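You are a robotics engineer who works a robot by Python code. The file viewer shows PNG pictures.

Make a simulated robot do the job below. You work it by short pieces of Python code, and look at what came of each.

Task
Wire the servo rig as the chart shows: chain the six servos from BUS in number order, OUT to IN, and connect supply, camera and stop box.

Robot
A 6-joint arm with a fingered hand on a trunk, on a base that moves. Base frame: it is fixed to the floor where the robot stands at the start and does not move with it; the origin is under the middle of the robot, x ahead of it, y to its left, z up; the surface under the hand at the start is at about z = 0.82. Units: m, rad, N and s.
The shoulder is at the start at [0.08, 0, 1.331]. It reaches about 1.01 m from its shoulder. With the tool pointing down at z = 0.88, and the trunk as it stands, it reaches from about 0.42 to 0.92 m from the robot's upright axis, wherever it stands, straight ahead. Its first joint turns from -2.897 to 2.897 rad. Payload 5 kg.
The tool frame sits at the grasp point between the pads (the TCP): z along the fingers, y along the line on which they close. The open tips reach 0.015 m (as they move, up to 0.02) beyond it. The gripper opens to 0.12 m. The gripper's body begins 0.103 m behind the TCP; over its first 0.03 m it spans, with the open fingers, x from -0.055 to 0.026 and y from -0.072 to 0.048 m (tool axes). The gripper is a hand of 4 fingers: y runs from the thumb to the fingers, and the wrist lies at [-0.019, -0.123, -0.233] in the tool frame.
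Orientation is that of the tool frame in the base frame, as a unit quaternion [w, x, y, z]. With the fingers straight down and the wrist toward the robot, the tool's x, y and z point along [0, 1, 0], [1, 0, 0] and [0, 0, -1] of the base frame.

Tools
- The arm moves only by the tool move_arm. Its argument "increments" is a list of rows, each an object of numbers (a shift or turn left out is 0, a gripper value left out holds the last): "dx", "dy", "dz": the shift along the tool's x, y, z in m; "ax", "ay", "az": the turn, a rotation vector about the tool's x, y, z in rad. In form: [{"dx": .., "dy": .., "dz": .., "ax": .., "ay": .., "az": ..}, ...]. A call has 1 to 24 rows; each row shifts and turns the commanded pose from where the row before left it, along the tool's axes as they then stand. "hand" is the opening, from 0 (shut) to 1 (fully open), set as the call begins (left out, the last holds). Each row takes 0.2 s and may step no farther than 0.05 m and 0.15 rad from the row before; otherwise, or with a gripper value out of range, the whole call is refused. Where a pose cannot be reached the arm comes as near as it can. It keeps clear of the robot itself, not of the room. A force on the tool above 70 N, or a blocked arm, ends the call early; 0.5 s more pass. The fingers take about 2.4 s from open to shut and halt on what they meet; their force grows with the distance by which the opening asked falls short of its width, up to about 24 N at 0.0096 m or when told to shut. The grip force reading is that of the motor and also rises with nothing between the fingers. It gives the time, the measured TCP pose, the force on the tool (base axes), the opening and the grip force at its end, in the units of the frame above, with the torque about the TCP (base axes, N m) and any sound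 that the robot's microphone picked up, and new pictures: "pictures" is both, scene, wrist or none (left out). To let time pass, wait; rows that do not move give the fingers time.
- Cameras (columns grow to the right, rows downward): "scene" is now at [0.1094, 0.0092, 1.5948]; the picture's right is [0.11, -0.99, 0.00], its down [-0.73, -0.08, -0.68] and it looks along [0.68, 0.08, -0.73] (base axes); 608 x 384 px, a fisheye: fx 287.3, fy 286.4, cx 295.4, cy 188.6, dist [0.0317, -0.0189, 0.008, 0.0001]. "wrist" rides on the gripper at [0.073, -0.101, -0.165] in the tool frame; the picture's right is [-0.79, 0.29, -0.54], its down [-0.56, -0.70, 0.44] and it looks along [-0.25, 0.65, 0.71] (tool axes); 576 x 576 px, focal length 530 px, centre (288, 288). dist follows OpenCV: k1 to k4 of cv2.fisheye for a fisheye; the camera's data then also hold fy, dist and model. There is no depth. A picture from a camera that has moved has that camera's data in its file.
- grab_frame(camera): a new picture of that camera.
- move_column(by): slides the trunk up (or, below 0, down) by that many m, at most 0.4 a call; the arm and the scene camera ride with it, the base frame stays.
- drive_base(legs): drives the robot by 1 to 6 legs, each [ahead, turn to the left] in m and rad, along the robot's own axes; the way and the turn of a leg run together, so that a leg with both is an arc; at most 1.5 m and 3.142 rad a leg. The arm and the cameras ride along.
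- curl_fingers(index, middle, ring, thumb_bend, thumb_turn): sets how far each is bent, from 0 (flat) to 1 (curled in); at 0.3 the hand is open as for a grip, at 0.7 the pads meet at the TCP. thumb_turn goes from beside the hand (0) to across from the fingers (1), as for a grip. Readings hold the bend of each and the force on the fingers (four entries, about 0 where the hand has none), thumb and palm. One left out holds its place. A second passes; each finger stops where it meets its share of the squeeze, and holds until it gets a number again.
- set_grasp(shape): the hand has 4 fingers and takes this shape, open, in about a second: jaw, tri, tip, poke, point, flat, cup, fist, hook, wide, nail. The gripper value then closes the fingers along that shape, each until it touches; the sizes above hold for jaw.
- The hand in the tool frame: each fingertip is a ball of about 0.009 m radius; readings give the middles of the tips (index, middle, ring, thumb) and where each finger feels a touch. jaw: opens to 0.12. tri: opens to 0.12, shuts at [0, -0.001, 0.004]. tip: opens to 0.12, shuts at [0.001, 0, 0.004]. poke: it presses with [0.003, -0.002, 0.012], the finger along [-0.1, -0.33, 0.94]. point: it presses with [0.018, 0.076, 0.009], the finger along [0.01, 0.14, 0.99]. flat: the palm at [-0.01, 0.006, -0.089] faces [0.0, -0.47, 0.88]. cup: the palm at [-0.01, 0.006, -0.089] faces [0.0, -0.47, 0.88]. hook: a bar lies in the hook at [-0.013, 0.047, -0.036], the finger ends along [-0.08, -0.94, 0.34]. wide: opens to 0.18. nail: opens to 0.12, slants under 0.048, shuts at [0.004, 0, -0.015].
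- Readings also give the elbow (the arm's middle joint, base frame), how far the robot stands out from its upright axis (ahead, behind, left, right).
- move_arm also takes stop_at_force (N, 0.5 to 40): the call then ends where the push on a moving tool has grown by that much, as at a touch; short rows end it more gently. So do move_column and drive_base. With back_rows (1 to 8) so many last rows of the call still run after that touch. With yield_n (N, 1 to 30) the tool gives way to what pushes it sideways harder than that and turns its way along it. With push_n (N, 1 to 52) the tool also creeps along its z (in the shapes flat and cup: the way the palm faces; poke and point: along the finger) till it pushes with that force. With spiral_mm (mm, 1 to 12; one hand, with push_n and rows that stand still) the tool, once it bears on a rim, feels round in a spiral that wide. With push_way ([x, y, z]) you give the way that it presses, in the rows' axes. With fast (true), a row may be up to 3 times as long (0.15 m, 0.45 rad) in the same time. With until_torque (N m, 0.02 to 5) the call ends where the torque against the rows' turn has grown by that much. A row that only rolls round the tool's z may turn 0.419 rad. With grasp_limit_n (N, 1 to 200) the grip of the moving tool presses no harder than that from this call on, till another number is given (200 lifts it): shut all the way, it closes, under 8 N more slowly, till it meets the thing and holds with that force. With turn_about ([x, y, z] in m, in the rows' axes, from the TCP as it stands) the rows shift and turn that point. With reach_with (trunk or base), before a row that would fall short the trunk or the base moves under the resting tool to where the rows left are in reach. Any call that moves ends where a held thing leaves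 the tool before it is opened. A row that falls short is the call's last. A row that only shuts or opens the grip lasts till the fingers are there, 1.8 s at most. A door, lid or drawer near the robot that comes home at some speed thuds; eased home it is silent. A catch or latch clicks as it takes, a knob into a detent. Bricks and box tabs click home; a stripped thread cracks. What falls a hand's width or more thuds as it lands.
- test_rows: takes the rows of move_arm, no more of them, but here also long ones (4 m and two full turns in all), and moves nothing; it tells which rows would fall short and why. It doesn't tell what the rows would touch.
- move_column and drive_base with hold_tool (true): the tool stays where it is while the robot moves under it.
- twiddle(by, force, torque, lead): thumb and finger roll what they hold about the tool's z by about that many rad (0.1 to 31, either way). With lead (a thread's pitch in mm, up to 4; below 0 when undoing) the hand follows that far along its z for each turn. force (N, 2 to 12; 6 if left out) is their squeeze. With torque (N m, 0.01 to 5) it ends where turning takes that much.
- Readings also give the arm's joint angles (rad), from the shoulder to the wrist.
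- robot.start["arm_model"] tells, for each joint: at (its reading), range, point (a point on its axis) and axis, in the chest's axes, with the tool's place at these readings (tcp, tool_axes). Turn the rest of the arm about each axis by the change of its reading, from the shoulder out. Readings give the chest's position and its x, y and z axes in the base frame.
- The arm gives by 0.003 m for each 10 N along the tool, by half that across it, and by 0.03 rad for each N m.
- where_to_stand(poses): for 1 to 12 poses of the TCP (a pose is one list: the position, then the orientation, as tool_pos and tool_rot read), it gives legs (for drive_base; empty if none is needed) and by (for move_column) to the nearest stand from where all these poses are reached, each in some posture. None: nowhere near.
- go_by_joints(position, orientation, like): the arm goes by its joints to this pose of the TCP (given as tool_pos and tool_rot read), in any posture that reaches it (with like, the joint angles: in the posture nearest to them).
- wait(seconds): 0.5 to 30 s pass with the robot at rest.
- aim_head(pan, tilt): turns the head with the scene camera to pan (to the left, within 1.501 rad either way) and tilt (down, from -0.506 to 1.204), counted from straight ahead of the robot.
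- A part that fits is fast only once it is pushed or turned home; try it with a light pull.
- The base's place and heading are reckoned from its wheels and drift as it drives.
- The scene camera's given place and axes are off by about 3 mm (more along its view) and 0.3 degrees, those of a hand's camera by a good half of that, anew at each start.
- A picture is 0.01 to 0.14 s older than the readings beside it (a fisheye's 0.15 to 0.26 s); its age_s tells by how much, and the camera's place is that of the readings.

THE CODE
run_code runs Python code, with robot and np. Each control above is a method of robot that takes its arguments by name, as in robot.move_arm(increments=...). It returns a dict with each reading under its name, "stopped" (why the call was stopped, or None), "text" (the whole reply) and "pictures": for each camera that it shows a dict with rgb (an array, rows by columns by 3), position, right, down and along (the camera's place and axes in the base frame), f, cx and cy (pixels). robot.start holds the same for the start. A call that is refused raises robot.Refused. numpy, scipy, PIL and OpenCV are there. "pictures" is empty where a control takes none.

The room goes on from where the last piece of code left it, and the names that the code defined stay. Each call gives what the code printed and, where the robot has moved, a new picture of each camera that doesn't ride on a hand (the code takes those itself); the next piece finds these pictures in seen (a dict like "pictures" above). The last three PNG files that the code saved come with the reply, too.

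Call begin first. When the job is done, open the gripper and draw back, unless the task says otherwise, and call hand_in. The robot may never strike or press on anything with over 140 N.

Request:
begin()

```text
The code runs in /workdir/runs/start0.
time: 0.0
tool_pos: [0.7105, 0.0807, 1.1193]
tool_rot: [-0.001, 0.707, 0.708, 0.0]
contact_force: [0.5, -0.2, -0.4]
moment: [0.04, 0.04, 0.02]
gripper_width: 0.1194
gripper_force: 0.1
shape: jaw
bend: [0.3, 0.3, 0.3, 0.3, 0.97]
finger forces: [0.1, 0.0, 0.0, 0.0, 0.0, 0.0]
fingertips: [[0.0078, 0.0679, 0.0039], [-0.0143, 0.0687, 0.0048], [-0.0355, 0.0689, -0.0001], [-0.0005, -0.0693, 0.0025]]
joint angles: [-0.122, 0.789, 0.0, 1.861, -0.08, -2.007, 0.063]
elbow: [0.3941, 0.0394, 1.0697]
trunk travel left (down, up): [-0.61, 0.23]
robot x, y, heading: [0.002, -0.0027, 0.002]
stands out: [0.802, 0.296, 0.338, 0.338]
chest position: [-0.0002, 0.0004, 1.3309]
chest axes: [[1.0, 0.0, -0.0001], [0.0, 1.0, 0.0], [0.0001, 0.0, 1.0]]
head pan, tilt: [0.115, 0.82]
at 0 s; pictures: scene
```

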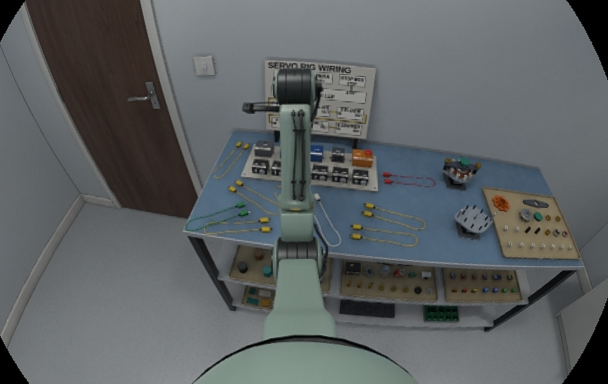

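```python
import numpy as np, cv2, time
from PIL import Image
print({k:(v if k not in('pictures',) else None) for k,v in robot.start.items()})
r=robot.grab_frame(camera='wrist')
print(r.keys())
p=r['pictures']['wrist']
print({k:v for k,v in p.items() if k!='rgb'})
Image.fromarray(p['rgb']).save('w.png')
s=robot.start['pictures']['scene']
print({k:v for k,v in s.items() if k!='rgb'})
Image.fromarray(s['rgb']).crop((170,40,590,300)).resize((1260,780),Image.LANCZOS).save('s.png')
```

```text
{'stopped': None, 'text': 'time: 0.0\ntool_pos: [0.7105, 0.0807, 1.1193]\ntool_rot: [-0.001, 0.707, 0.708, 0.0]\ncontact_force: [0.5, -0.2, -0.4]\nmoment: [0.04, 0.04, 0.02]\ngripper_width: 0.1194\ngripper_force: 0.1\nshape: jaw\nbend: [0.3, 0.3, 0.3, 0.3, 0.97]\nfinger forces: [0.1, 0.0, 0.0, 0.0, 0.0, 0.0]\nfingertips: [[0.0078, 0.0679, 0.0039], [-0.0143, 0.0687, 0.0048], [-0.0355, 0.0689, -0.0001], [-0.0005, -0.0693, 0.0025]]\njoint angles: [-0.122, 0.789, 0.0, 1.861, -0.08, -2.007, 0.063]\nelbow: [0.3941, 0.0394, 1.0697]\ntrunk travel left (down, up): [-0.61, 0.23]\nrobot x, y, heading: [0.002, -0.0027, 0.002]\nstands out: [0.802, 0.296, 0.338, 0.338]\nchest position: [-0.0002, 0.0004, 1.3309]\nchest axes: [[1.0, 0.0, -0.0001], [0.0, 1.0, 0.0], [0.0001, 0.0, 1.0]]\nhead pan, tilt: [0.115, 0.82]', 'time': 0.0, 'tool_pos': [0.7105, 0.0807, 1.1193], 'tool_rot': [-0.001, 0.707, 0.708, 0.0], 'contact_force': [0.5, -0.2, -0.4], 'moment': [0.04, 0.04, 0.02], 'gripper_width': 0.1194, 'gripper_force': 0.1, 'shape': 'jaw', 'bend': [0.3, 0.3, 0.3, 0.3, 0.97], 'finger forces': [0.1, 0.0, 0.0, 0.0, 0.0, 0.0], 'fingertips': [[0.0078, 0.0679, 0.0039], [-0.0143, 0.0687, 0.0048], [-0.0355, 0.0689, -0.0001], [-0.0005, -0.0693, 0.0025]], 'joint angles': [-0.122, 0.789, 0.0, 1.861, -0.08, -2.007, 0.063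], 'elbow': [0.3941, 0.0394, 1.0697], 'trunk travel left (down, up)': [-0.61, 0.23], 'robot x, y, heading': [0.002, -0.0027, 0.002], 'stands out': [0.802, 0.296, 0.338, 0.338], 'chest position': [-0.0002, 0.0004, 1.3309], 'chest axes': [[1.0, 0.0, -0.0001], [0.0, 1.0, 0.0], [0.0001, 0.0, 1.0]], 'head pan, tilt': [0.115, 0.82], 'pictures': None, 'arm_model': {'at': [-0.12217, 0.78871, 0.0, 1.86104, -0.08081, -2.00626, 0.06353], 'range': [[-2.86234, 2.86234], [-1.15192, 2.16421], [0.0, 0.0], [0.03491, 2.56563], [-2.86234, 2.86234], [-2.00713, 2.00713], [-3.00197, 3.00197]], 'point': [[0.0798, 0.0, 0.1051], [0.0799, 0.0, 0.0001], [0.1659, 0.0105, -0.086], [0.3936, 0.0385, -0.2594], [0.4785, 0.0489, -0.1818], [0.5868, 0.0622, 0.022], [0.6289, 0.0622, -0.0339]], 'axis': [[0.0001, 0.0, -1.0], [0.1218, -0.9926, 0.0], [0.0, 0.0, 0.0], [0.1218, -0.9926, 0.0], [0.4687, 0.0575, 0.8815], [0.0508, -0.998, 0.0381], [0.6019, 0.0002, -0.7986]], 'slides': [False, False, False, False, False, False, False], 'tcp': [0.7097, 0.0817, -0.211], 'tool_axes': [[-0.0001, 1.0, 0.0002], [1.0, 0.0001, 0.0001], [0.0001, 0.0002, -1.0]]}}
dict_keys(['stopped', 'text', 'taken', 'pictures'])
{'position': array([0.6082, 0.1553, 1.2828]), 'right': array([ 0.2902, -0.7888,  0.5419]), 'down': array([-0.7002, -0.561 , -0.4417]), 'along': array([ 0.6524, -0.2513, -0.715 ]), 'f': 529.7, 'cx': 288.0, 'cy': 288.0, 'age_s': 0.018}
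{'position': array([0.1094, 0.0092, 1.5948]), 'right': array([ 0.1146, -0.9934,  0.    ]), 'down': array([-0.7262, -0.0838, -0.6824]), 'along': array([ 0.6779,  0.0782, -0.731 ]), 'f': 287.3, 'cx': 295.4, 'cy': 188.6, 'fy': 286.4, 'dist': array([ 0.0317, -0.0189,  0.008 ,  0.0001]), 'model': 'fisheye', 'age_s': 0.219}
at 0 s; pictures: w.png, s.png
```

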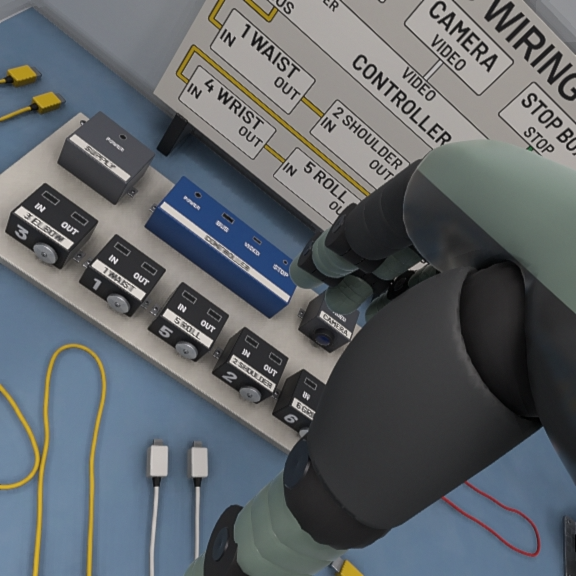

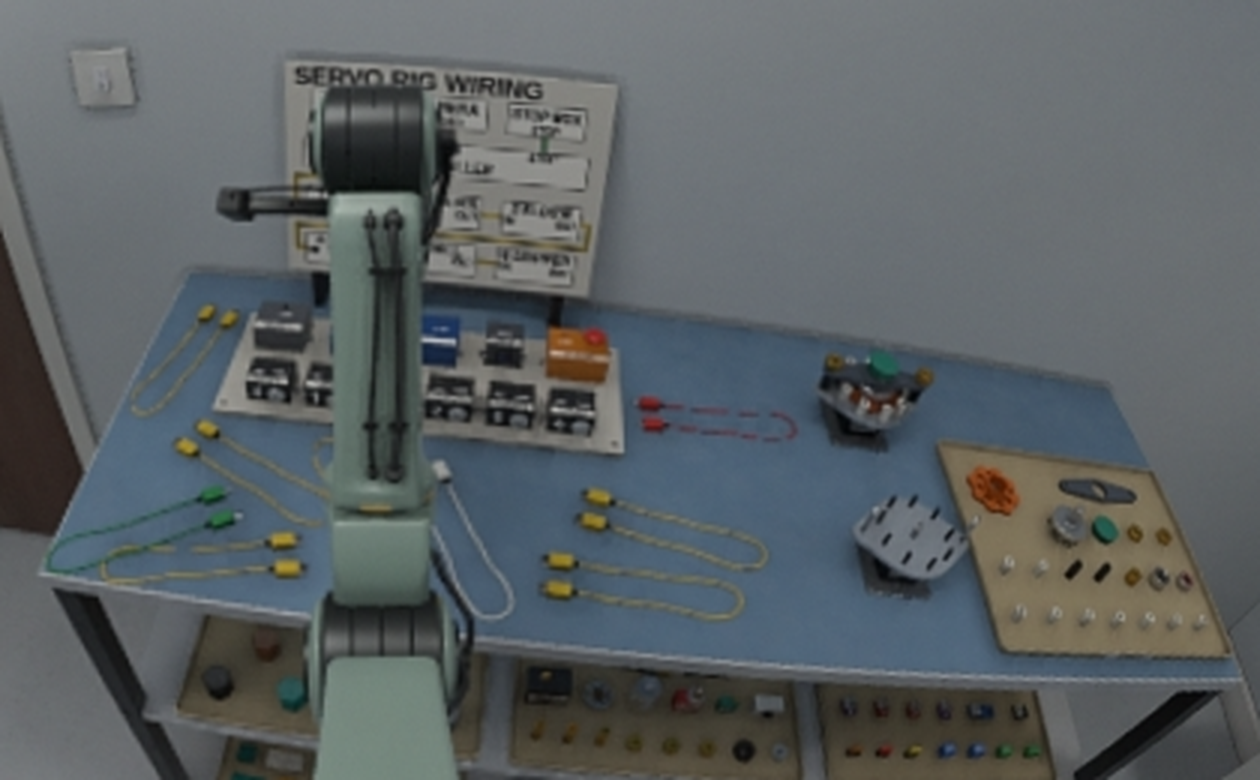

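```python
import pickle, os
from scipy.spatial.transform import Rotation as Rot, Slerp
np.set_printoptions(precision=4,suppress=True,linewidth=160)
def q2R(q): return Rot.from_quat([q[1],q[2],q[3],q[0]]).as_matrix()
def R2q(R):
    q=Rot.from_matrix(R).as_quat(); return [float(q[3]),float(q[0]),float(q[1]),float(q[2])]
S={'last':robot.start}
def upd(r):
    if 'tool_pos' in r: S['last']=r
    return r
def pose():
    r=S['last']; return np.array(r['tool_pos']),q2R(r['tool_rot'])
def mkrows(p0,R0,p1,R1,step=0.045,astep=0.14,n=None):
    rv=Rot.from_matrix(R0.T@R1).as_rotvec()
    if n is None: n=max(1,int(np.ceil(max(np.linalg.norm(p1-p0)/step,np.linalg.norm(rv)/astep))))
    rows=[];R=R0.copy();d=(p1-p0)/n;a=rv/n
    for i in range(n):
        t=R.T@d
        rows.append(dict(dx=float(t[0]),dy=float(t[1]),dz=float(t[2]),ax=float(a[0]),ay=float(a[1]),az=float(a[2])))
        R=R@Rot.from_rotvec(a).as_matrix()
    return rows
def brief(r):
    print('t',r.get('time'),'pos',r.get('tool_pos'),'F',r.get('contact_force'),'M',r.get('moment'),'w',r.get('gripper_width'),'ff',r.get('finger forces'),'stopped',r.get('stopped'))
def goto(p1,R1=None,step=0.045,astep=0.14,quiet=False,**kw):
    p0,R0=pose()
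    if R1 is None: R1=R0
    rows=mkrows(p0,R0,np.array(p1,float),R1,step,astep)
    for i in range(0,len(rows),24):
        r=upd(robot.move_arm(increments=rows[i:i+24],**kw))
        if r['stopped']: break
    p,R=pose()
    e=np.linalg.norm(p-p1);ea=np.linalg.norm(Rot.from_matrix(R.T@R1).as_rotvec())
    if not quiet or r['stopped'] or e>0.004 or ea>0.03:
        brief(r);print('  err',np.round(p-p1,4),round(ea,4),'q',r['joint angles'])
    return r
def test(p1,R1):
    p0,R0=pose()
    r=robot.test_rows(increments=mkrows(p0,R0,np.array(p1,float),R1,n=12))
    print(r['text']);return r
PICS={}
def snap(name,cam='wrist',save=True):
    p=robot.grab_frame(camera=cam)['pictures'][cam]
    p=dict(p);p['tool']=pose();p['r']={k:v for k,v in S['last'].items() if k!='pictures'}
    PICS[name]=p
    if save: Image.fromarray(p['rgb']).save(name+'.png')
    return p
def ray(p,u,v):
    if p.get('model')=='fisheye':
        K=np.array([[p['f'],0,p['cx']],[0,p['fy'],p['cy']],[0,0,1]])
        x,y=cv2.fisheye.undistortPoints(np.array([[[u,v]]],float),K,np.array(p['dist']))[0,0]
    else: x=(u-p['cx'])/p['f'];y=(v-p['cy'])/p['f']
    d=p['right']*x+p['down']*y+p['along'];return np.array(p['position']),d/np.linalg.norm(d)
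def onz(p,u,v,z):
    o,d=ray(p,u,v);return o+d*(z-o[2])/d[2]
def proj(p,X):
    X=np.atleast_2d(X)-p['position']
    c=np.stack([X@p['right'],X@p['down'],X@p['along']],1)
    if p.get('model')=='fisheye':
        r=np.hypot(c[:,0],c[:,1]);th=np.arctan2(r,c[:,2]);k=p['dist']
        td=th*(1+k[0]*th**2+k[1]*th**4+k[2]*th**6+k[3]*th**8)
        return np.stack([p['cx']+p['f']*td*c[:,0]/r,p['cy']+p['fy']*td*c[:,1]/r],1)
    return np.stack([p['cx']+p['f']*c[:,0]/c[:,2],p['cy']+p['f']*c[:,1]/c[:,2]],1)
def tri(obs):
    A=np.zeros((3,3));b=np.zeros(3)
    for n,u,v in obs:
        o,d=ray(PICS[n],u,v);M=np.eye(3)-np.outer(d,d);A+=M;b+=M@o
    X=np.linalg.solve(A,b)
    return X,[np.round(proj(PICS[n],X)[0]-[u,v],1) for n,u,v in obs]
PICS['w0']=dict(p);PICS['s0']=dict(s)
p0,R0=pose()
camR=R0.T@np.stack([p['right'],p['down'],p['along']],1); camt=R0.T@(p['position']-p0)
print(camR,camt)
for uv in [(157,458),(198,458),(22,75),(48,100)]: print(onz(p,*uv,0.825))
for uv in [(170+x/3,40+y/3) for x,y in [(42,572),(190,270),(1108,385),(1240,685),(215,408),(622,450),(620,348),(598,497),(558,590),(650,404),(285,540),(212,494),(207,428)]]: print(np.round(uv),onz(s,*uv,0.82))
```

```text
[[-0.7884 -0.5606 -0.2532]
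 [ 0.2883 -0.7004  0.6531]
 [-0.5434  0.4419  0.7137]] [ 0.075  -0.1024 -0.1632]
[0.7727 0.0461 0.825 ]
[0.7908 0.0118 0.825 ]
[1.054  0.3648 0.825 ]
[1.0464 0.3291 0.825 ]
[184. 231.] [0.5894 0.4461 0.82  ]
[233. 130.] [1.1712 0.4264 0.82  ]
[539. 168.] [ 1.1211 -1.1691  0.82  ]
[583. 268.] [ 0.5181 -1.13    0.82  ]
[242. 176.] [0.8708 0.3076 0.82  ]
[377. 190.] [ 0.8561 -0.2152  0.82  ]
[377. 156.] [ 1.0571 -0.2302  0.82  ]
[369. 206.] [ 0.7752 -0.1794  0.82  ]
[356. 237.] [ 0.6374 -0.1282  0.82  ]
[387. 175.] [ 0.9456 -0.2615  0.82  ]
[265. 220.] [0.672  0.1772 0.82  ]
[241. 205.] [0.728  0.2759 0.82  ]
[239. 183.] [0.8341 0.309  0.82  ]
at 0 s; pictures: none, as the robot has not moved
```

```python
from scipy.optimize import least_squares
AM=robot.start['arm_model']
AT=np.array(AM['at']);RNG=np.array(AM['range']);PT=np.array(AM['point']);AX=np.array(AM['axis'])
TCP0=np.array(AM['tcp']);TR0=np.array(AM['tool_axes']).T
JI=[0,1,3,4,5,6]
def rotm(a,t):
    a=a/np.linalg.norm(a);K=np.array([[0,-a[2],a[1]],[a[2],0,-a[0]],[-a[1],a[0],0]])
    return np.eye(3)+np.sin(t)*K+(1-np.cos(t))*K@K
def fk(q,full=False):
    R=np.eye(3);t=np.zeros(3);pts=[];axs=[]
    for i in JI:
        pts.append(R@PT[i]+t);axs.append(R@AX[i])
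        Ri=rotm(AX[i],q[i]-AT[i]);ti=PT[i]-Ri@PT[i]
        t=R@ti+t;R=R@Ri
    if full: return R@TCP0+t,R@TR0,np.array(pts),np.array(axs)
    return R@TCP0+t,R@TR0
def chest():
    r=S['last'];return np.array(r['chest position']),np.array(r['chest axes']).T
def ik1(pc,Rc,q0,it=60):
    q=np.array(q0,float)
    for k in range(it):
        p,R,pts,axs=fk(q,True)
        e=np.r_[pc-p,0.3*Rot.from_matrix(Rc@R.T).as_rotvec()]
        if np.linalg.norm(e)<1e-4: break
        J=np.vstack([np.cross(axs,p-pts).T,0.3*axs.T])
        dq=J.T@np.linalg.solve(J@J.T+1e-4*np.eye(6),e)
        m=np.abs(dq).max()
        if m>0.4: dq*=0.4/m
        q[JI]+=dq;q=np.clip(q,RNG[:,0],RNG[:,1])
    return q,np.linalg.norm(e)
def margin(q): return min(min(q[i]-RNG[i,0],RNG[i,1]-q[i]) for i in JI)
def ik(p,R,ch=None,seeds=None):
    cp,cR=ch if ch is not None else chest()
    pc=cR.T@(np.array(p)-cp);Rc=cR.T@R
    a=-np.arctan2(pc[1],pc[0]-0.08)
    if seeds is None: seeds=[S['last']['joint angles']]+[[a,0.7,0,1.5,j4,j5,j6] for j4,j5 in [(0,-1.2),(1.5,-1.2),(-1.5,-1.2),(0,1.2),(1.5,1.2),(-1.5,1.2)] for j6 in (-2,0,2)]
    out=[]
    for s_ in seeds:
        q,e=ik1(pc,Rc,s_)
        if e<1e-3 and not any(np.abs(q-o).max()<0.05 for o in out): out.append(q)
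    return out
def campose(pos,target,right):
    al=np.array(target,float)-pos;al/=np.linalg.norm(al)
    r=np.array(right,float);r-=al*(r@al);r/=np.linalg.norm(r)
    Rc=np.stack([r,np.cross(al,r),al],1);U,_,Vt=np.linalg.svd(Rc@camR.T);Rt=U@Vt
    return np.array(pos)-Rt@camt,Rt
print(fk(S['last']['joint angles'])[0]+chest()[0])
for sh in ['tri','nail','tip']:
    r=upd(robot.set_grasp(shape=sh));print(sh,r['bend'],r['fingertips'],r['gripper_width'])
    r=upd(robot.move_arm(increments=[{}]*8,hand=0.15));print('  ',r['bend'],r['fingertips'],r['gripper_width'])
    snap('sh_'+sh)
```

```text
[0.7094 0.0821 1.12  ]
tri [0.31, 0.3, 0.94, 0.3, 0.97] [[0.0114, 0.0686, 0.004], [-0.01, 0.0688, 0.0051], [-0.0337, -0.0088, -0.0632], [0.0002, -0.0704, 0.0023]] 0.1184
   [0.64, 0.64, 0.95, 0.64, 1.0] [[0.012, 0.0182, 0.0049], [-0.0112, 0.0181, 0.0049], [-0.0326, -0.0085, -0.0658], [-0.0004, -0.019, 0.0041]] 0.0179
nail [0.31, 0.9, 0.95, 0.3, 0.97] [[0.0002, 0.0654, 0.0045], [-0.0122, -0.0038, -0.05], [-0.0326, -0.0085, -0.0658], [-0.0003, -0.0682, 0.0024]] 0.1115
   [0.73, 0.93, 0.95, 0.48, 1.0] [[0.0048, 0.018, -0.0151], [-0.0112, -0.0039, -0.0548], [-0.0336, -0.0079, -0.0646], [0.0035, -0.0195, -0.0162]] 0.0165
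tip [0.31, 0.93, 0.95, 0.33, 0.98] [[-0.0002, 0.0664, 0.0025], [-0.0112, -0.0039, -0.0548], [-0.0336, -0.0079, -0.0646], [-0.0004, -0.0676, 0.0028]] 0.1086
   [0.63, 0.93, 0.95, 0.64, 1.0] [[0.0016, 0.0183, 0.005], [-0.0108, -0.0037, -0.0572], [-0.0332, -0.0077, -0.0659], [0.0, -0.0186, 0.0041]] 0.0175
at 14 s; pictures: scene, sh_tri.png, sh_nail.png, sh_tip.png
```

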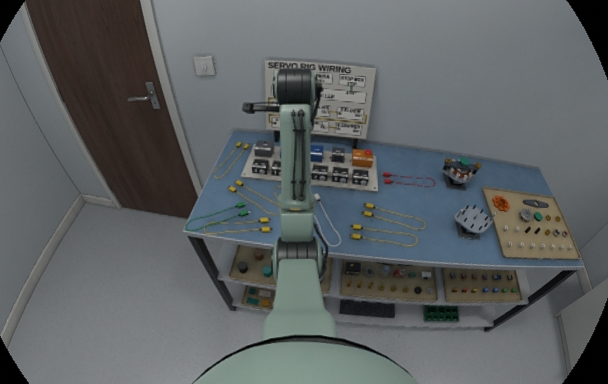

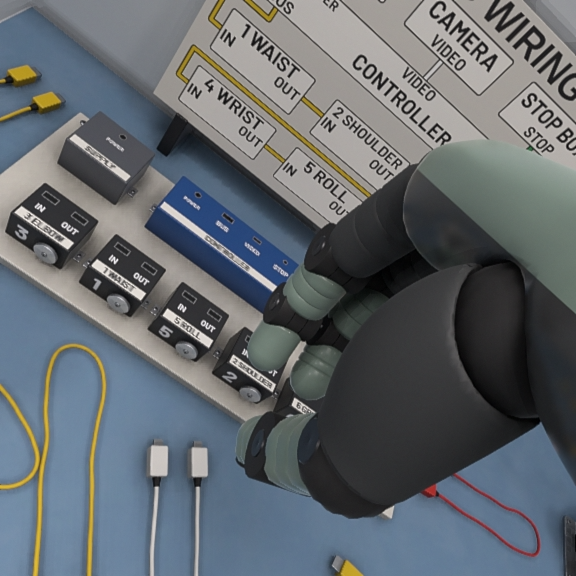

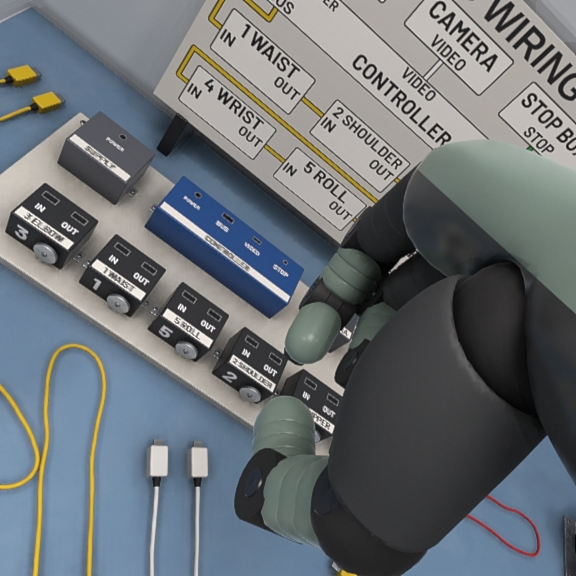

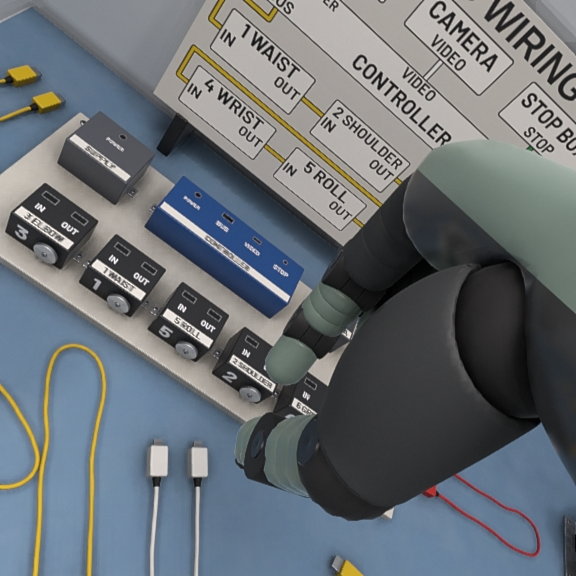

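```python
p0,R0=pose()
def Rz(a): return rotm(np.array([0,0,1.]),a)
def Ry(a): return rotm(np.array([0,1.,0]),a)
def Rx(a): return rotm(np.array([1.,0,0]),a)
RD=np.array([[0,1,0],[1,0,0],[0,0,-1.]]).T
for P,R in [([0.72,-0.12,1.2],Ry(-0.35)@RD),([0.72,-0.12,1.15],Ry(-0.25)@RD)]:
    print(ik(P,R))
r=goto([0.74,-0.13,1.2],Ry(-0.3)@RD)
snap('a1')
```

```text
[array([ 0.3043,  0.7841,  0.    ,  2.0119,  0.262 , -1.8137, -0.1049])]
[array([ 0.2928,  0.7374,  0.    ,  1.957 ,  0.2342, -1.8134, -0.1291])]
t 15.7 pos [0.7405, -0.1298, 1.1966] F [-0.1, 0.5, 0.4] M [0.02, -0.05, -0.01] w 0.0175 ff [0.0, 0.0, 0.1, 0.1, 0.0, 0.1] stopped None
  err [ 0.0005  0.0002 -0.0034] 0.004 q [0.302, 0.836, 0.0, 1.906, 0.248, -1.812, -0.122]
at 16 s; pictures: scene, a1.png
```

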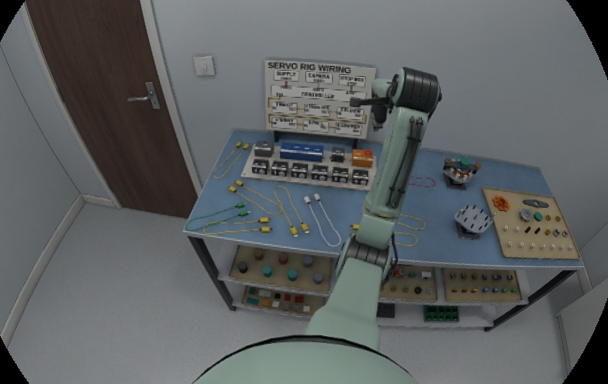

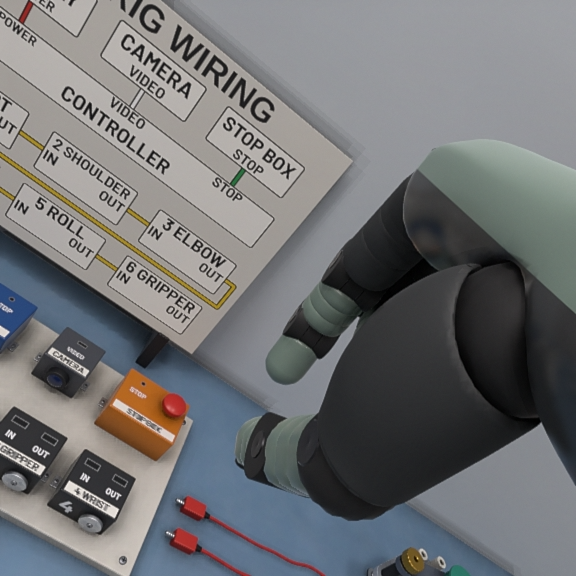

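```python
s1=snap('s1','scene',save=False)
Image.fromarray(s1['rgb']).crop((180,50,440,260)).resize((1300,1050),Image.LANCZOS).save('s.png')
r=goto([0.74,0.08,1.2],Ry(-0.3)@RD)
snap('a2');
```

```text
t 17.8 pos [0.7382, 0.0813, 1.2042] F [-0.4, -0.3, 0.1] M [0.02, -0.02, 0.0] w 0.0175 ff [0.1, 0.0, 0.0, 0.0, 0.0, 0.1] stopped None
  err [-0.0018  0.0013  0.0042] 0.0072 q [-0.131, 0.824, 0.0, 1.974, -0.11, -1.848, 0.042]
at 18 s; pictures: scene, s.png, a2.png
```

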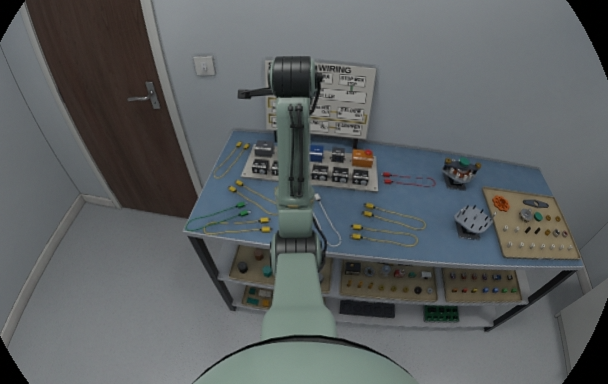

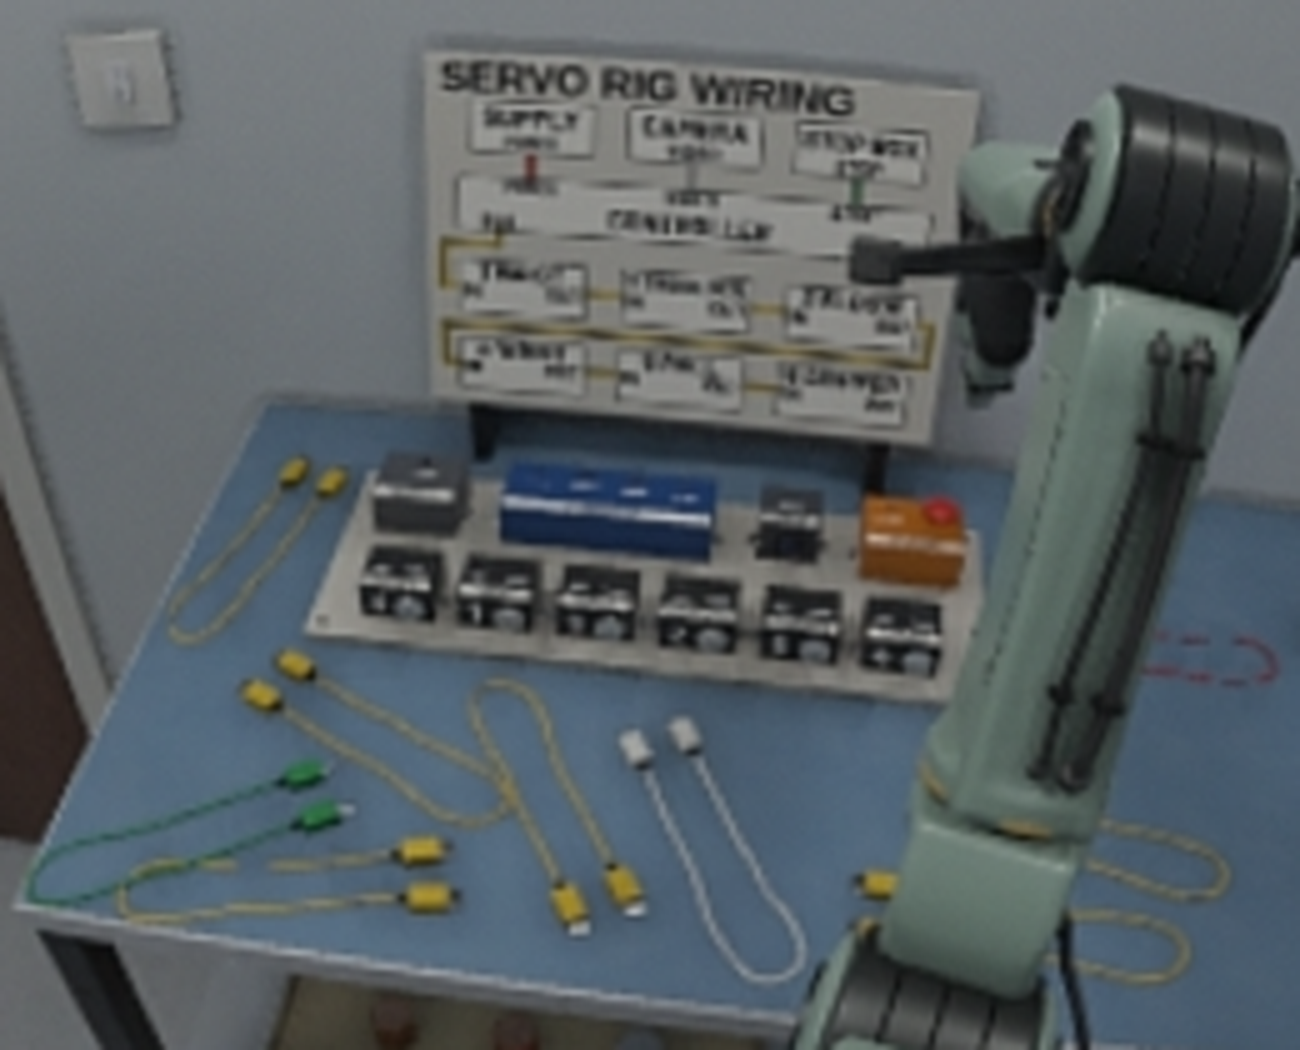

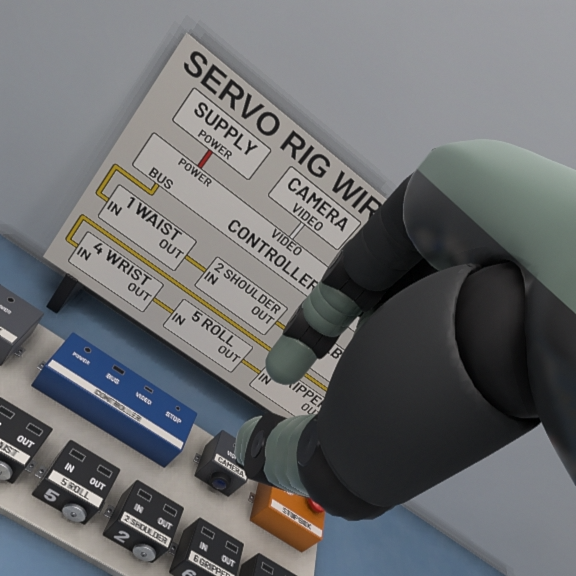

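```python
def toolR(yaw,tilt,flip=False):
    # tool z leans toward heading 'yaw' by 'tilt' from straight down; flip False: +x(camera) side on top; True: +x side below
    z=np.array([np.sin(tilt),0,-np.cos(tilt)]);x=np.array([np.cos(tilt),0,np.sin(tilt)])
    if flip: x=-x
    return Rz(yaw)@np.stack([x,np.cross(z,x),z],1)
d=np.deg2rad
for ch in [(np.array([0,0,1.331]),np.eye(3)),(np.array([0.15,0,1.331]),np.eye(3)),(np.array([0.15,0,1.1]),np.eye(3))]:
  print(ch[0])
  for nm,P,R in [('insA',[0.92,0.05,0.89],toolR(0,d(50),True)),('insB',[0.92,0.05,0.89],toolR(0,d(45),False)),('down',[0.92,0.05,0.89],RD)]+[('pickA%d'%a,[0.75,0.05,0.83],toolR(d(a),d(35),False)) for a in (0,90,180,-90)]+[('pickB%d'%a,[0.75,0.05,0.83],toolR(d(a),d(45),True)) for a in (0,90,180,-90)]:
    print('  ',nm,[np.round(q[JI],2) for q in ik(P,R,ch)])
```

```text
[0.    0.    1.331]
   insA [array([ 0.11,  0.88,  0.66,  0.93, -0.98, -2.3 ]), array([ 0.11,  0.88,  0.66, -2.21,  0.98,  0.84])]
   insB [array([-0.26,  0.94,  0.51, -0.96, -1.09,  2.41]), array([-0.26,  0.94,  0.51,  2.19,  1.09, -0.73])]
   down [array([-0.04,  1.1 ,  0.41, -0.03, -0.87,  0.06])]
   pickA0 [array([-0.32,  0.44,  1.34, -0.8 , -1.46,  2.06]), array([-0.32,  0.44,  1.34,  2.34,  1.46, -1.08])]
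   pickA90 [array([ 0.18,  0.46,  1.3 ,  0.65, -1.18, -0.04])]
   pickA180 []
   pickA-90 []
   pickB0 [array([ 0.14,  0.37,  1.43,  0.8 , -1.23, -2.03]), array([ 0.14,  0.37,  1.43, -2.35,  1.24,  1.11])]
   pickB90 []
   pickB180 []
   pickB-90 [array([-0.35,  0.54,  1.17, -0.88, -1.28,  0.15]), array([-0.35,  0.54,  1.17,  2.26,  1.28, -2.99])]
[0.15  0.    1.331]
   insA [array([ 0.14,  0.41,  1.52,  0.8 , -1.25, -2.  ]), array([ 0.14,  0.41,  1.52, -2.34,  1.25,  1.14])]
   insB [array([-0.33,  0.43,  1.45, -0.86, -1.41,  2.1 ]), array([-0.33,  0.43,  1.45,  2.28,  1.41, -1.04])]
   down [array([-0.05,  0.55,  1.48, -0.03, -1.39,  0.05])]
   pickA0 [array([-0.44,  0.09,  1.83, -0.83, -1.64,  2.03]), array([-0.44,  0.09,  1.83,  2.31,  1.64, -1.11])]
   pickA90 [array([ 0.25,  0.09,  1.83,  0.65, -1.35,  0.01])]
   pickA180 [array([ 0.11,  0.93,  0.44,  0.63, -1.95, -1.41]), array([ 0.11,  0.93,  0.44, -2.51,  1.95,  1.73])]
   pickA-90 []
   pickB0 [array([ 0.19,  0.01,  1.92,  0.8 , -1.36, -1.98]), array([ 0.19,  0.01,  1.92, -2.34,  1.36,  1.17])]
   pickB90 []
   pickB180 []
   pickB-90 [array([-0.47,  0.18,  1.71, -0.89, -1.48,  0.08])]
[0.15 0.   1.1 ]
   insA [array([ 0.14,  0.69,  1.79,  0.75, -1.65, -1.62]), array([ 0.14,  0.69,  1.79, -2.39,  1.65,  1.53])]
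   insB [array([-0.33,  0.69,  1.74, -0.87, -1.77,  1.68]), array([-0.33,  0.69,  1.74,  2.27,  1.77, -1.46])]
   down [array([-0.05,  0.88,  1.64, -0.03, -1.87,  0.03])]
   pickA0 []
   pickA90 [array([ 0.25,  0.41,  2.18,  0.67, -1.88,  0.41]), array([ 0.25,  0.41,  2.18, -2.47,  1.88, -2.73])]
   pickA180 []
   pickA-90 []
   pickB0 [array([ 0.19,  0.35,  2.28,  0.82, -1.85, -1.48]), array([ 0.19,  0.35,  2.28, -2.33,  1.85,  1.67])]
   pickB90 []
   pickB180 []
   pickB-90 [array([-0.47,  0.46,  2.06, -0.95, -1.87, -0.42]), array([-0.47,  0.46,  2.06,  2.19,  1.87,  2.72])]
at 18 s; pictures: none, as the robot has not moved
```

```python
def zoom(name,box,k=4,out=None):
    im=Image.fromarray(PICS[name]['rgb']).crop(box);im=im.resize((im.width*k,im.height*k),Image.BICUBIC);im.save((out or name+'_z')+'.png')
r=goto([0.72,-0.05,0.87],RD)
snap('b1')
r=goto([0.74,-0.05,0.94],RD,quiet=True)
r=goto([0.88,0.03,0.94],RD)
snap('b2');
```

```text
t 20.4 pos [0.7183, -0.0478, 0.8694] F [-0.4, 0.5, -0.3] M [-0.04, -0.03, 0.01] w 0.0175 ff [0.1, 0.0, 0.0, 0.0, 0.0, 0.0] stopped None
  err [-0.0017  0.0022 -0.0006] 0.002 q [0.131, 0.422, 0.0, 1.642, 0.079, -1.421, -0.119]
t 23.0 pos [0.8821, 0.0286, 0.9426] F [-0.6, 0.2, -0.1] M [0.03, 0.0, 0.01] w 0.0176 ff [0.0, 0.0, 0.0, 0.1, 0.2, 0.1] stopped None
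  err [ 0.0021 -0.0014  0.0026] 0.0085 q [-0.014, 0.908, 0.0, 0.972, -0.009, -1.243, 0.012]
at 23 s; pictures: scene, b1.png, b2.png
```

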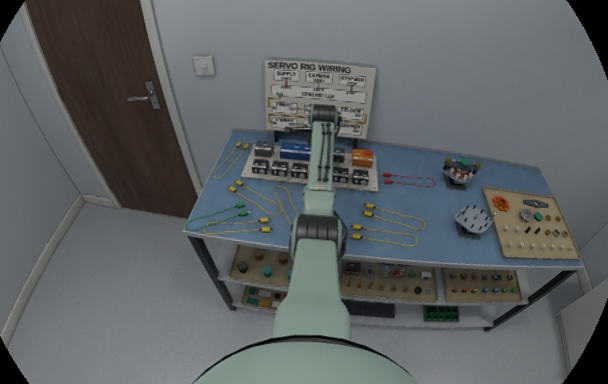

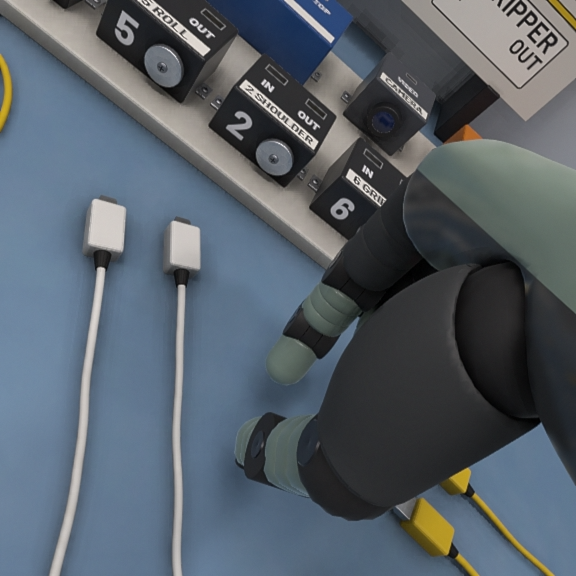

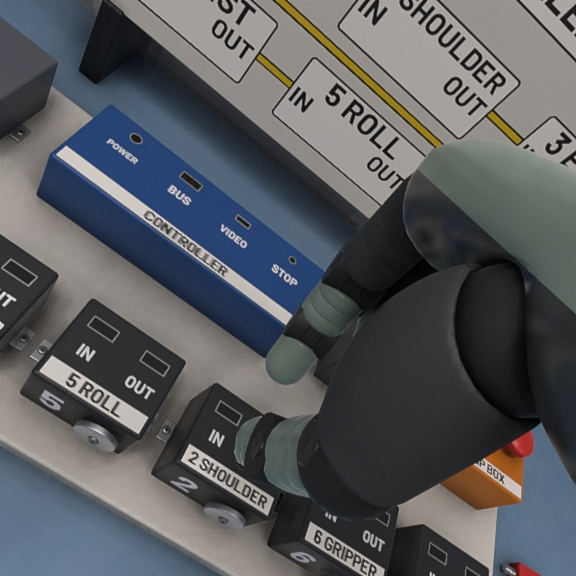

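```python
r=upd(robot.wait(seconds=0.5));brief(r);print(r['text'])
snap('b2',save=False)
zoom('b2',(0,240,260,480),5,'z1')
zoom('b2',(90,110,330,300),5,'z2')
zoom('b1',(60,170,240,310),6,'z3')
```

```text
t 23.5 pos [0.8821, 0.0283, 0.9422] F [-0.1, 0.6, 0.3] M [-0.03, 0.0, 0.0] w 0.0176 ff [0.0, 0.0, 0.0, 0.0, 0.1, 0.1] stopped None
time: 23.5
tool_pos: [0.8821, 0.0283, 0.9422]
tool_rot: [0.0, 0.708, 0.707, -0.001]
contact_force: [-0.1, 0.6, 0.3]
mean force: [-0.12, 0.02, -0.13]
moment: [-0.03, 0.0, 0.0]
gripper_width: 0.0176
gripper_force: 0.0
shape: tip
bend: [0.63, 0.93, 0.95, 0.64, 1.0]
finger forces: [0.0, 0.0, 0.0, 0.0, 0.1, 0.1]
fingertips: [[0.0016, 0.0183, 0.005], [-0.0108, -0.0037, -0.0572], [-0.0332, -0.0077, -0.0659], [0.0, -0.0186, 0.0041]]
joint angles: [-0.014, 0.902, 0.0, 0.979, -0.009, -1.239, 0.014]
elbow: [0.4231, 0.0047, 1.1088]
trunk travel left (down, up): [-0.61, 0.23]
robot x, y, heading: [0.002, -0.0027, 0.002]
stands out: [0.932, 0.296, 0.338, 0.338]
chest position: [0.0005, 0.0005, 1.3307]
chest axes: [[1.0, 0.0001, -0.0001], [-0.0001, 1.0, 0.0], [0.0001, 0.0, 1.0]]
head pan, tilt: [0.115, 0.82]
at 24 s; pictures: scene, z1.png, z2.png, z3.png
```

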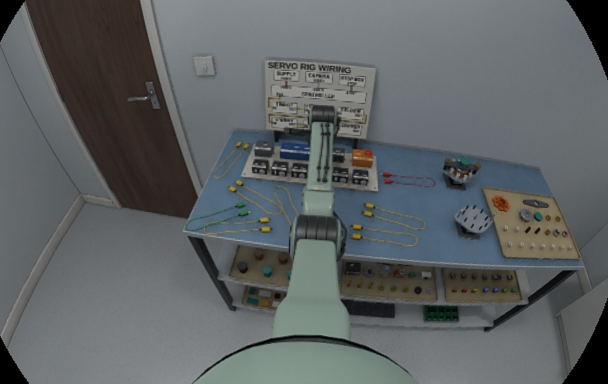

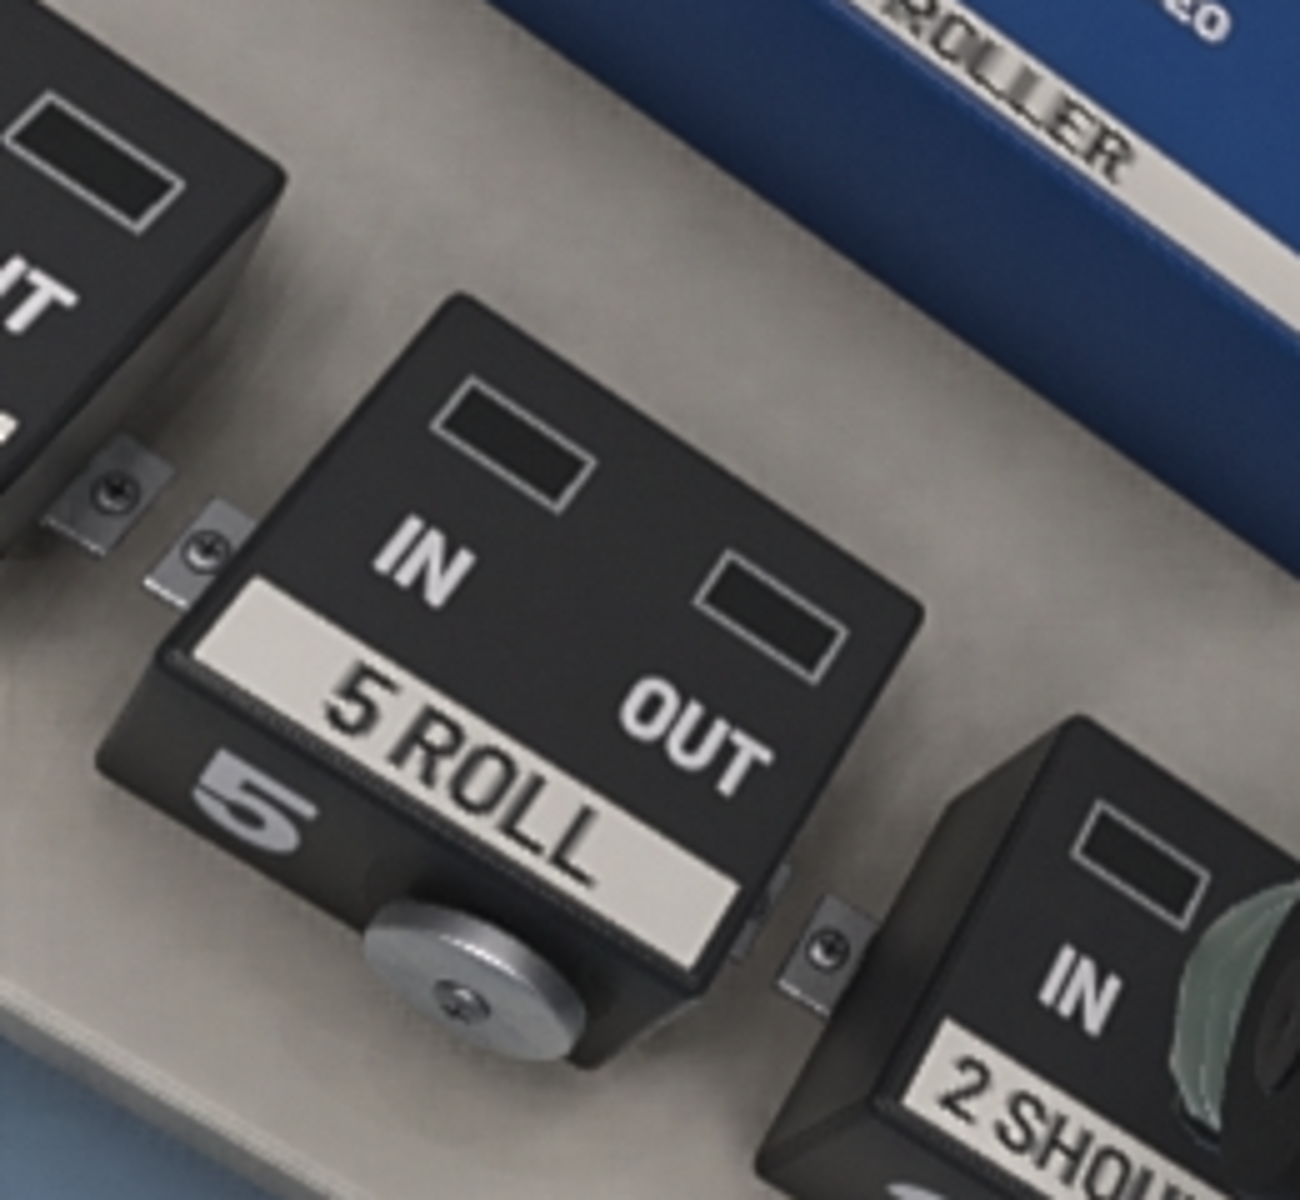

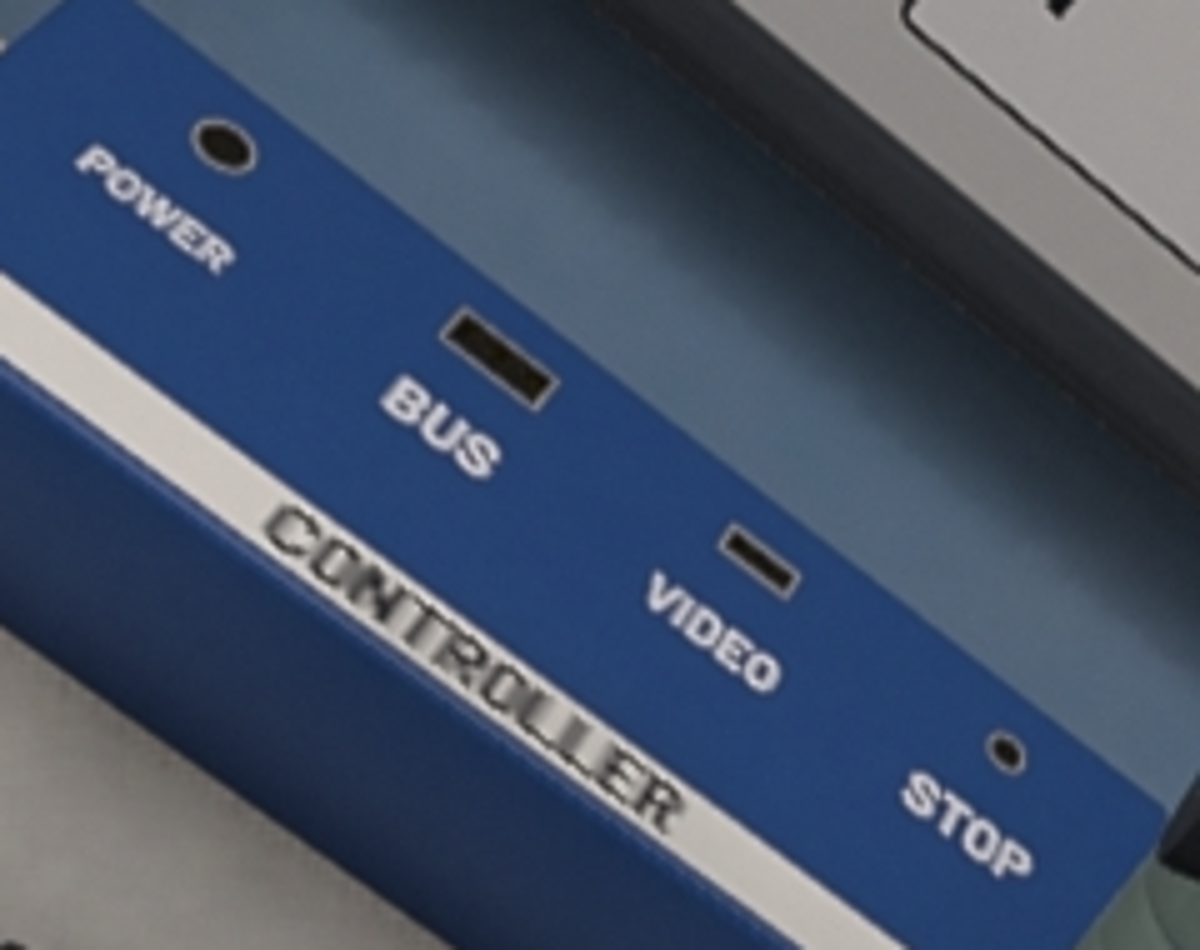

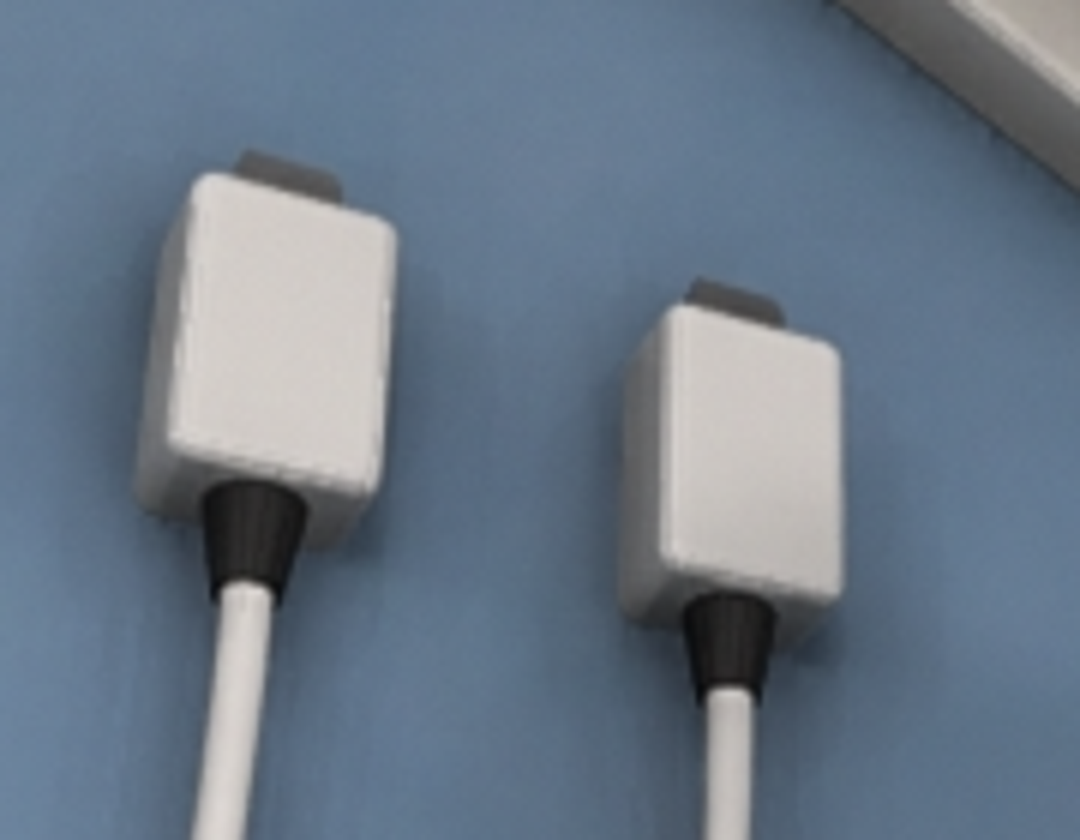

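```python
def settle(t=0.5): return upd(robot.wait(seconds=t))
k=0
for P in [(0.86,0.2,0.97),(0.86,0.05,0.97),(0.86,-0.1,0.97),(0.82,-0.25,0.97),(0.76,-0.42,0.97),(0.66,-0.42,0.97),(0.66,-0.25,0.97),(0.66,-0.1,0.97),(0.66,0.05,0.97),(0.66,0.2,0.97),(0.66,0.35,0.97),(0.80,0.33,0.97),(0.55,0.3,0.97),(0.55,0.1,0.97),(0.55,-0.1,0.97),(0.55,-0.35,0.97)]:
    goto(P,RD,quiet=True);settle();snap('m%d'%k,save=False);k+=1
HM=np.ones((576,576),np.uint8)
cv2.fillPoly(HM,[np.array([(576,130),(420,130),(325,260),(260,345),(260,400),(228,420),(228,480),(320,530),(400,530),(576,440)])],0)
cv2.fillPoly(HM,[np.array([(576,400),(500,430),(576,500)])],0)
def ortho(names,xr,yr,z,res=0.001,mask=None):
    xs=np.arange(xr[1],xr[0],-res);ys=np.arange(yr[1],yr[0],-res)
    X,Y=np.meshgrid(xs,ys,indexing='ij');P=np.stack([X.ravel(),Y.ravel(),np.full(X.size,z)],1)
    out=np.zeros(X.shape+(3,),np.uint8);best=np.full(X.shape,-1.)
    for n in names:
        p=PICS[n];uv=proj(p,P).astype(np.float32);u=uv[:,0].reshape(X.shape);v=uv[:,1].reshape(X.shape)
        im=cv2.remap(p['rgb'],u-0.5,v-0.5,cv2.INTER_CUBIC)
        m=np.ones(p['rgb'].shape[:2],np.uint8) if mask is None else mask
        ok=cv2.remap(m,u,v,cv2.INTER_NEAREST)>0
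        D=P-p['position'];sc=((-D[:,2])/np.linalg.norm(D,axis=1)*(D@p['along']>0)).reshape(X.shape)
        w=ok&(sc>best)&(sc>0);out[w]=im[w];best[w]=sc[w]
    return out
def gridon(im,xr,yr,res,step=0.05):
    im=im.copy()
    for x in np.arange(np.ceil(xr[0]/step)*step,xr[1],step):
        r_=int(round((xr[1]-x)/res));cv2.line(im,(0,r_),(12,r_),(255,255,255),1);cv2.putText(im,'%.2f'%x,(14,r_+4),0,0.4,(255,255,255),1)
    for y in np.arange(np.ceil(yr[0]/step)*step,yr[1],step):
        c=int(round((yr[1]-y)/res));cv2.line(im,(c,0),(c,12),(255,255,255),1);cv2.putText(im,'%.2f'%y,(c-15,24),0,0.4,(255,255,255),1)
    return im
xr=(0.54,1.2);yr=(-0.52,0.48)
Image.fromarray(gridon(ortho(['m%d'%i for i in range(k)],xr,yr,0.825,0.0007,HM),xr,yr,0.0007)).save('mos.png')
```

```text
at 55 s; pictures: scene, mos.png
```

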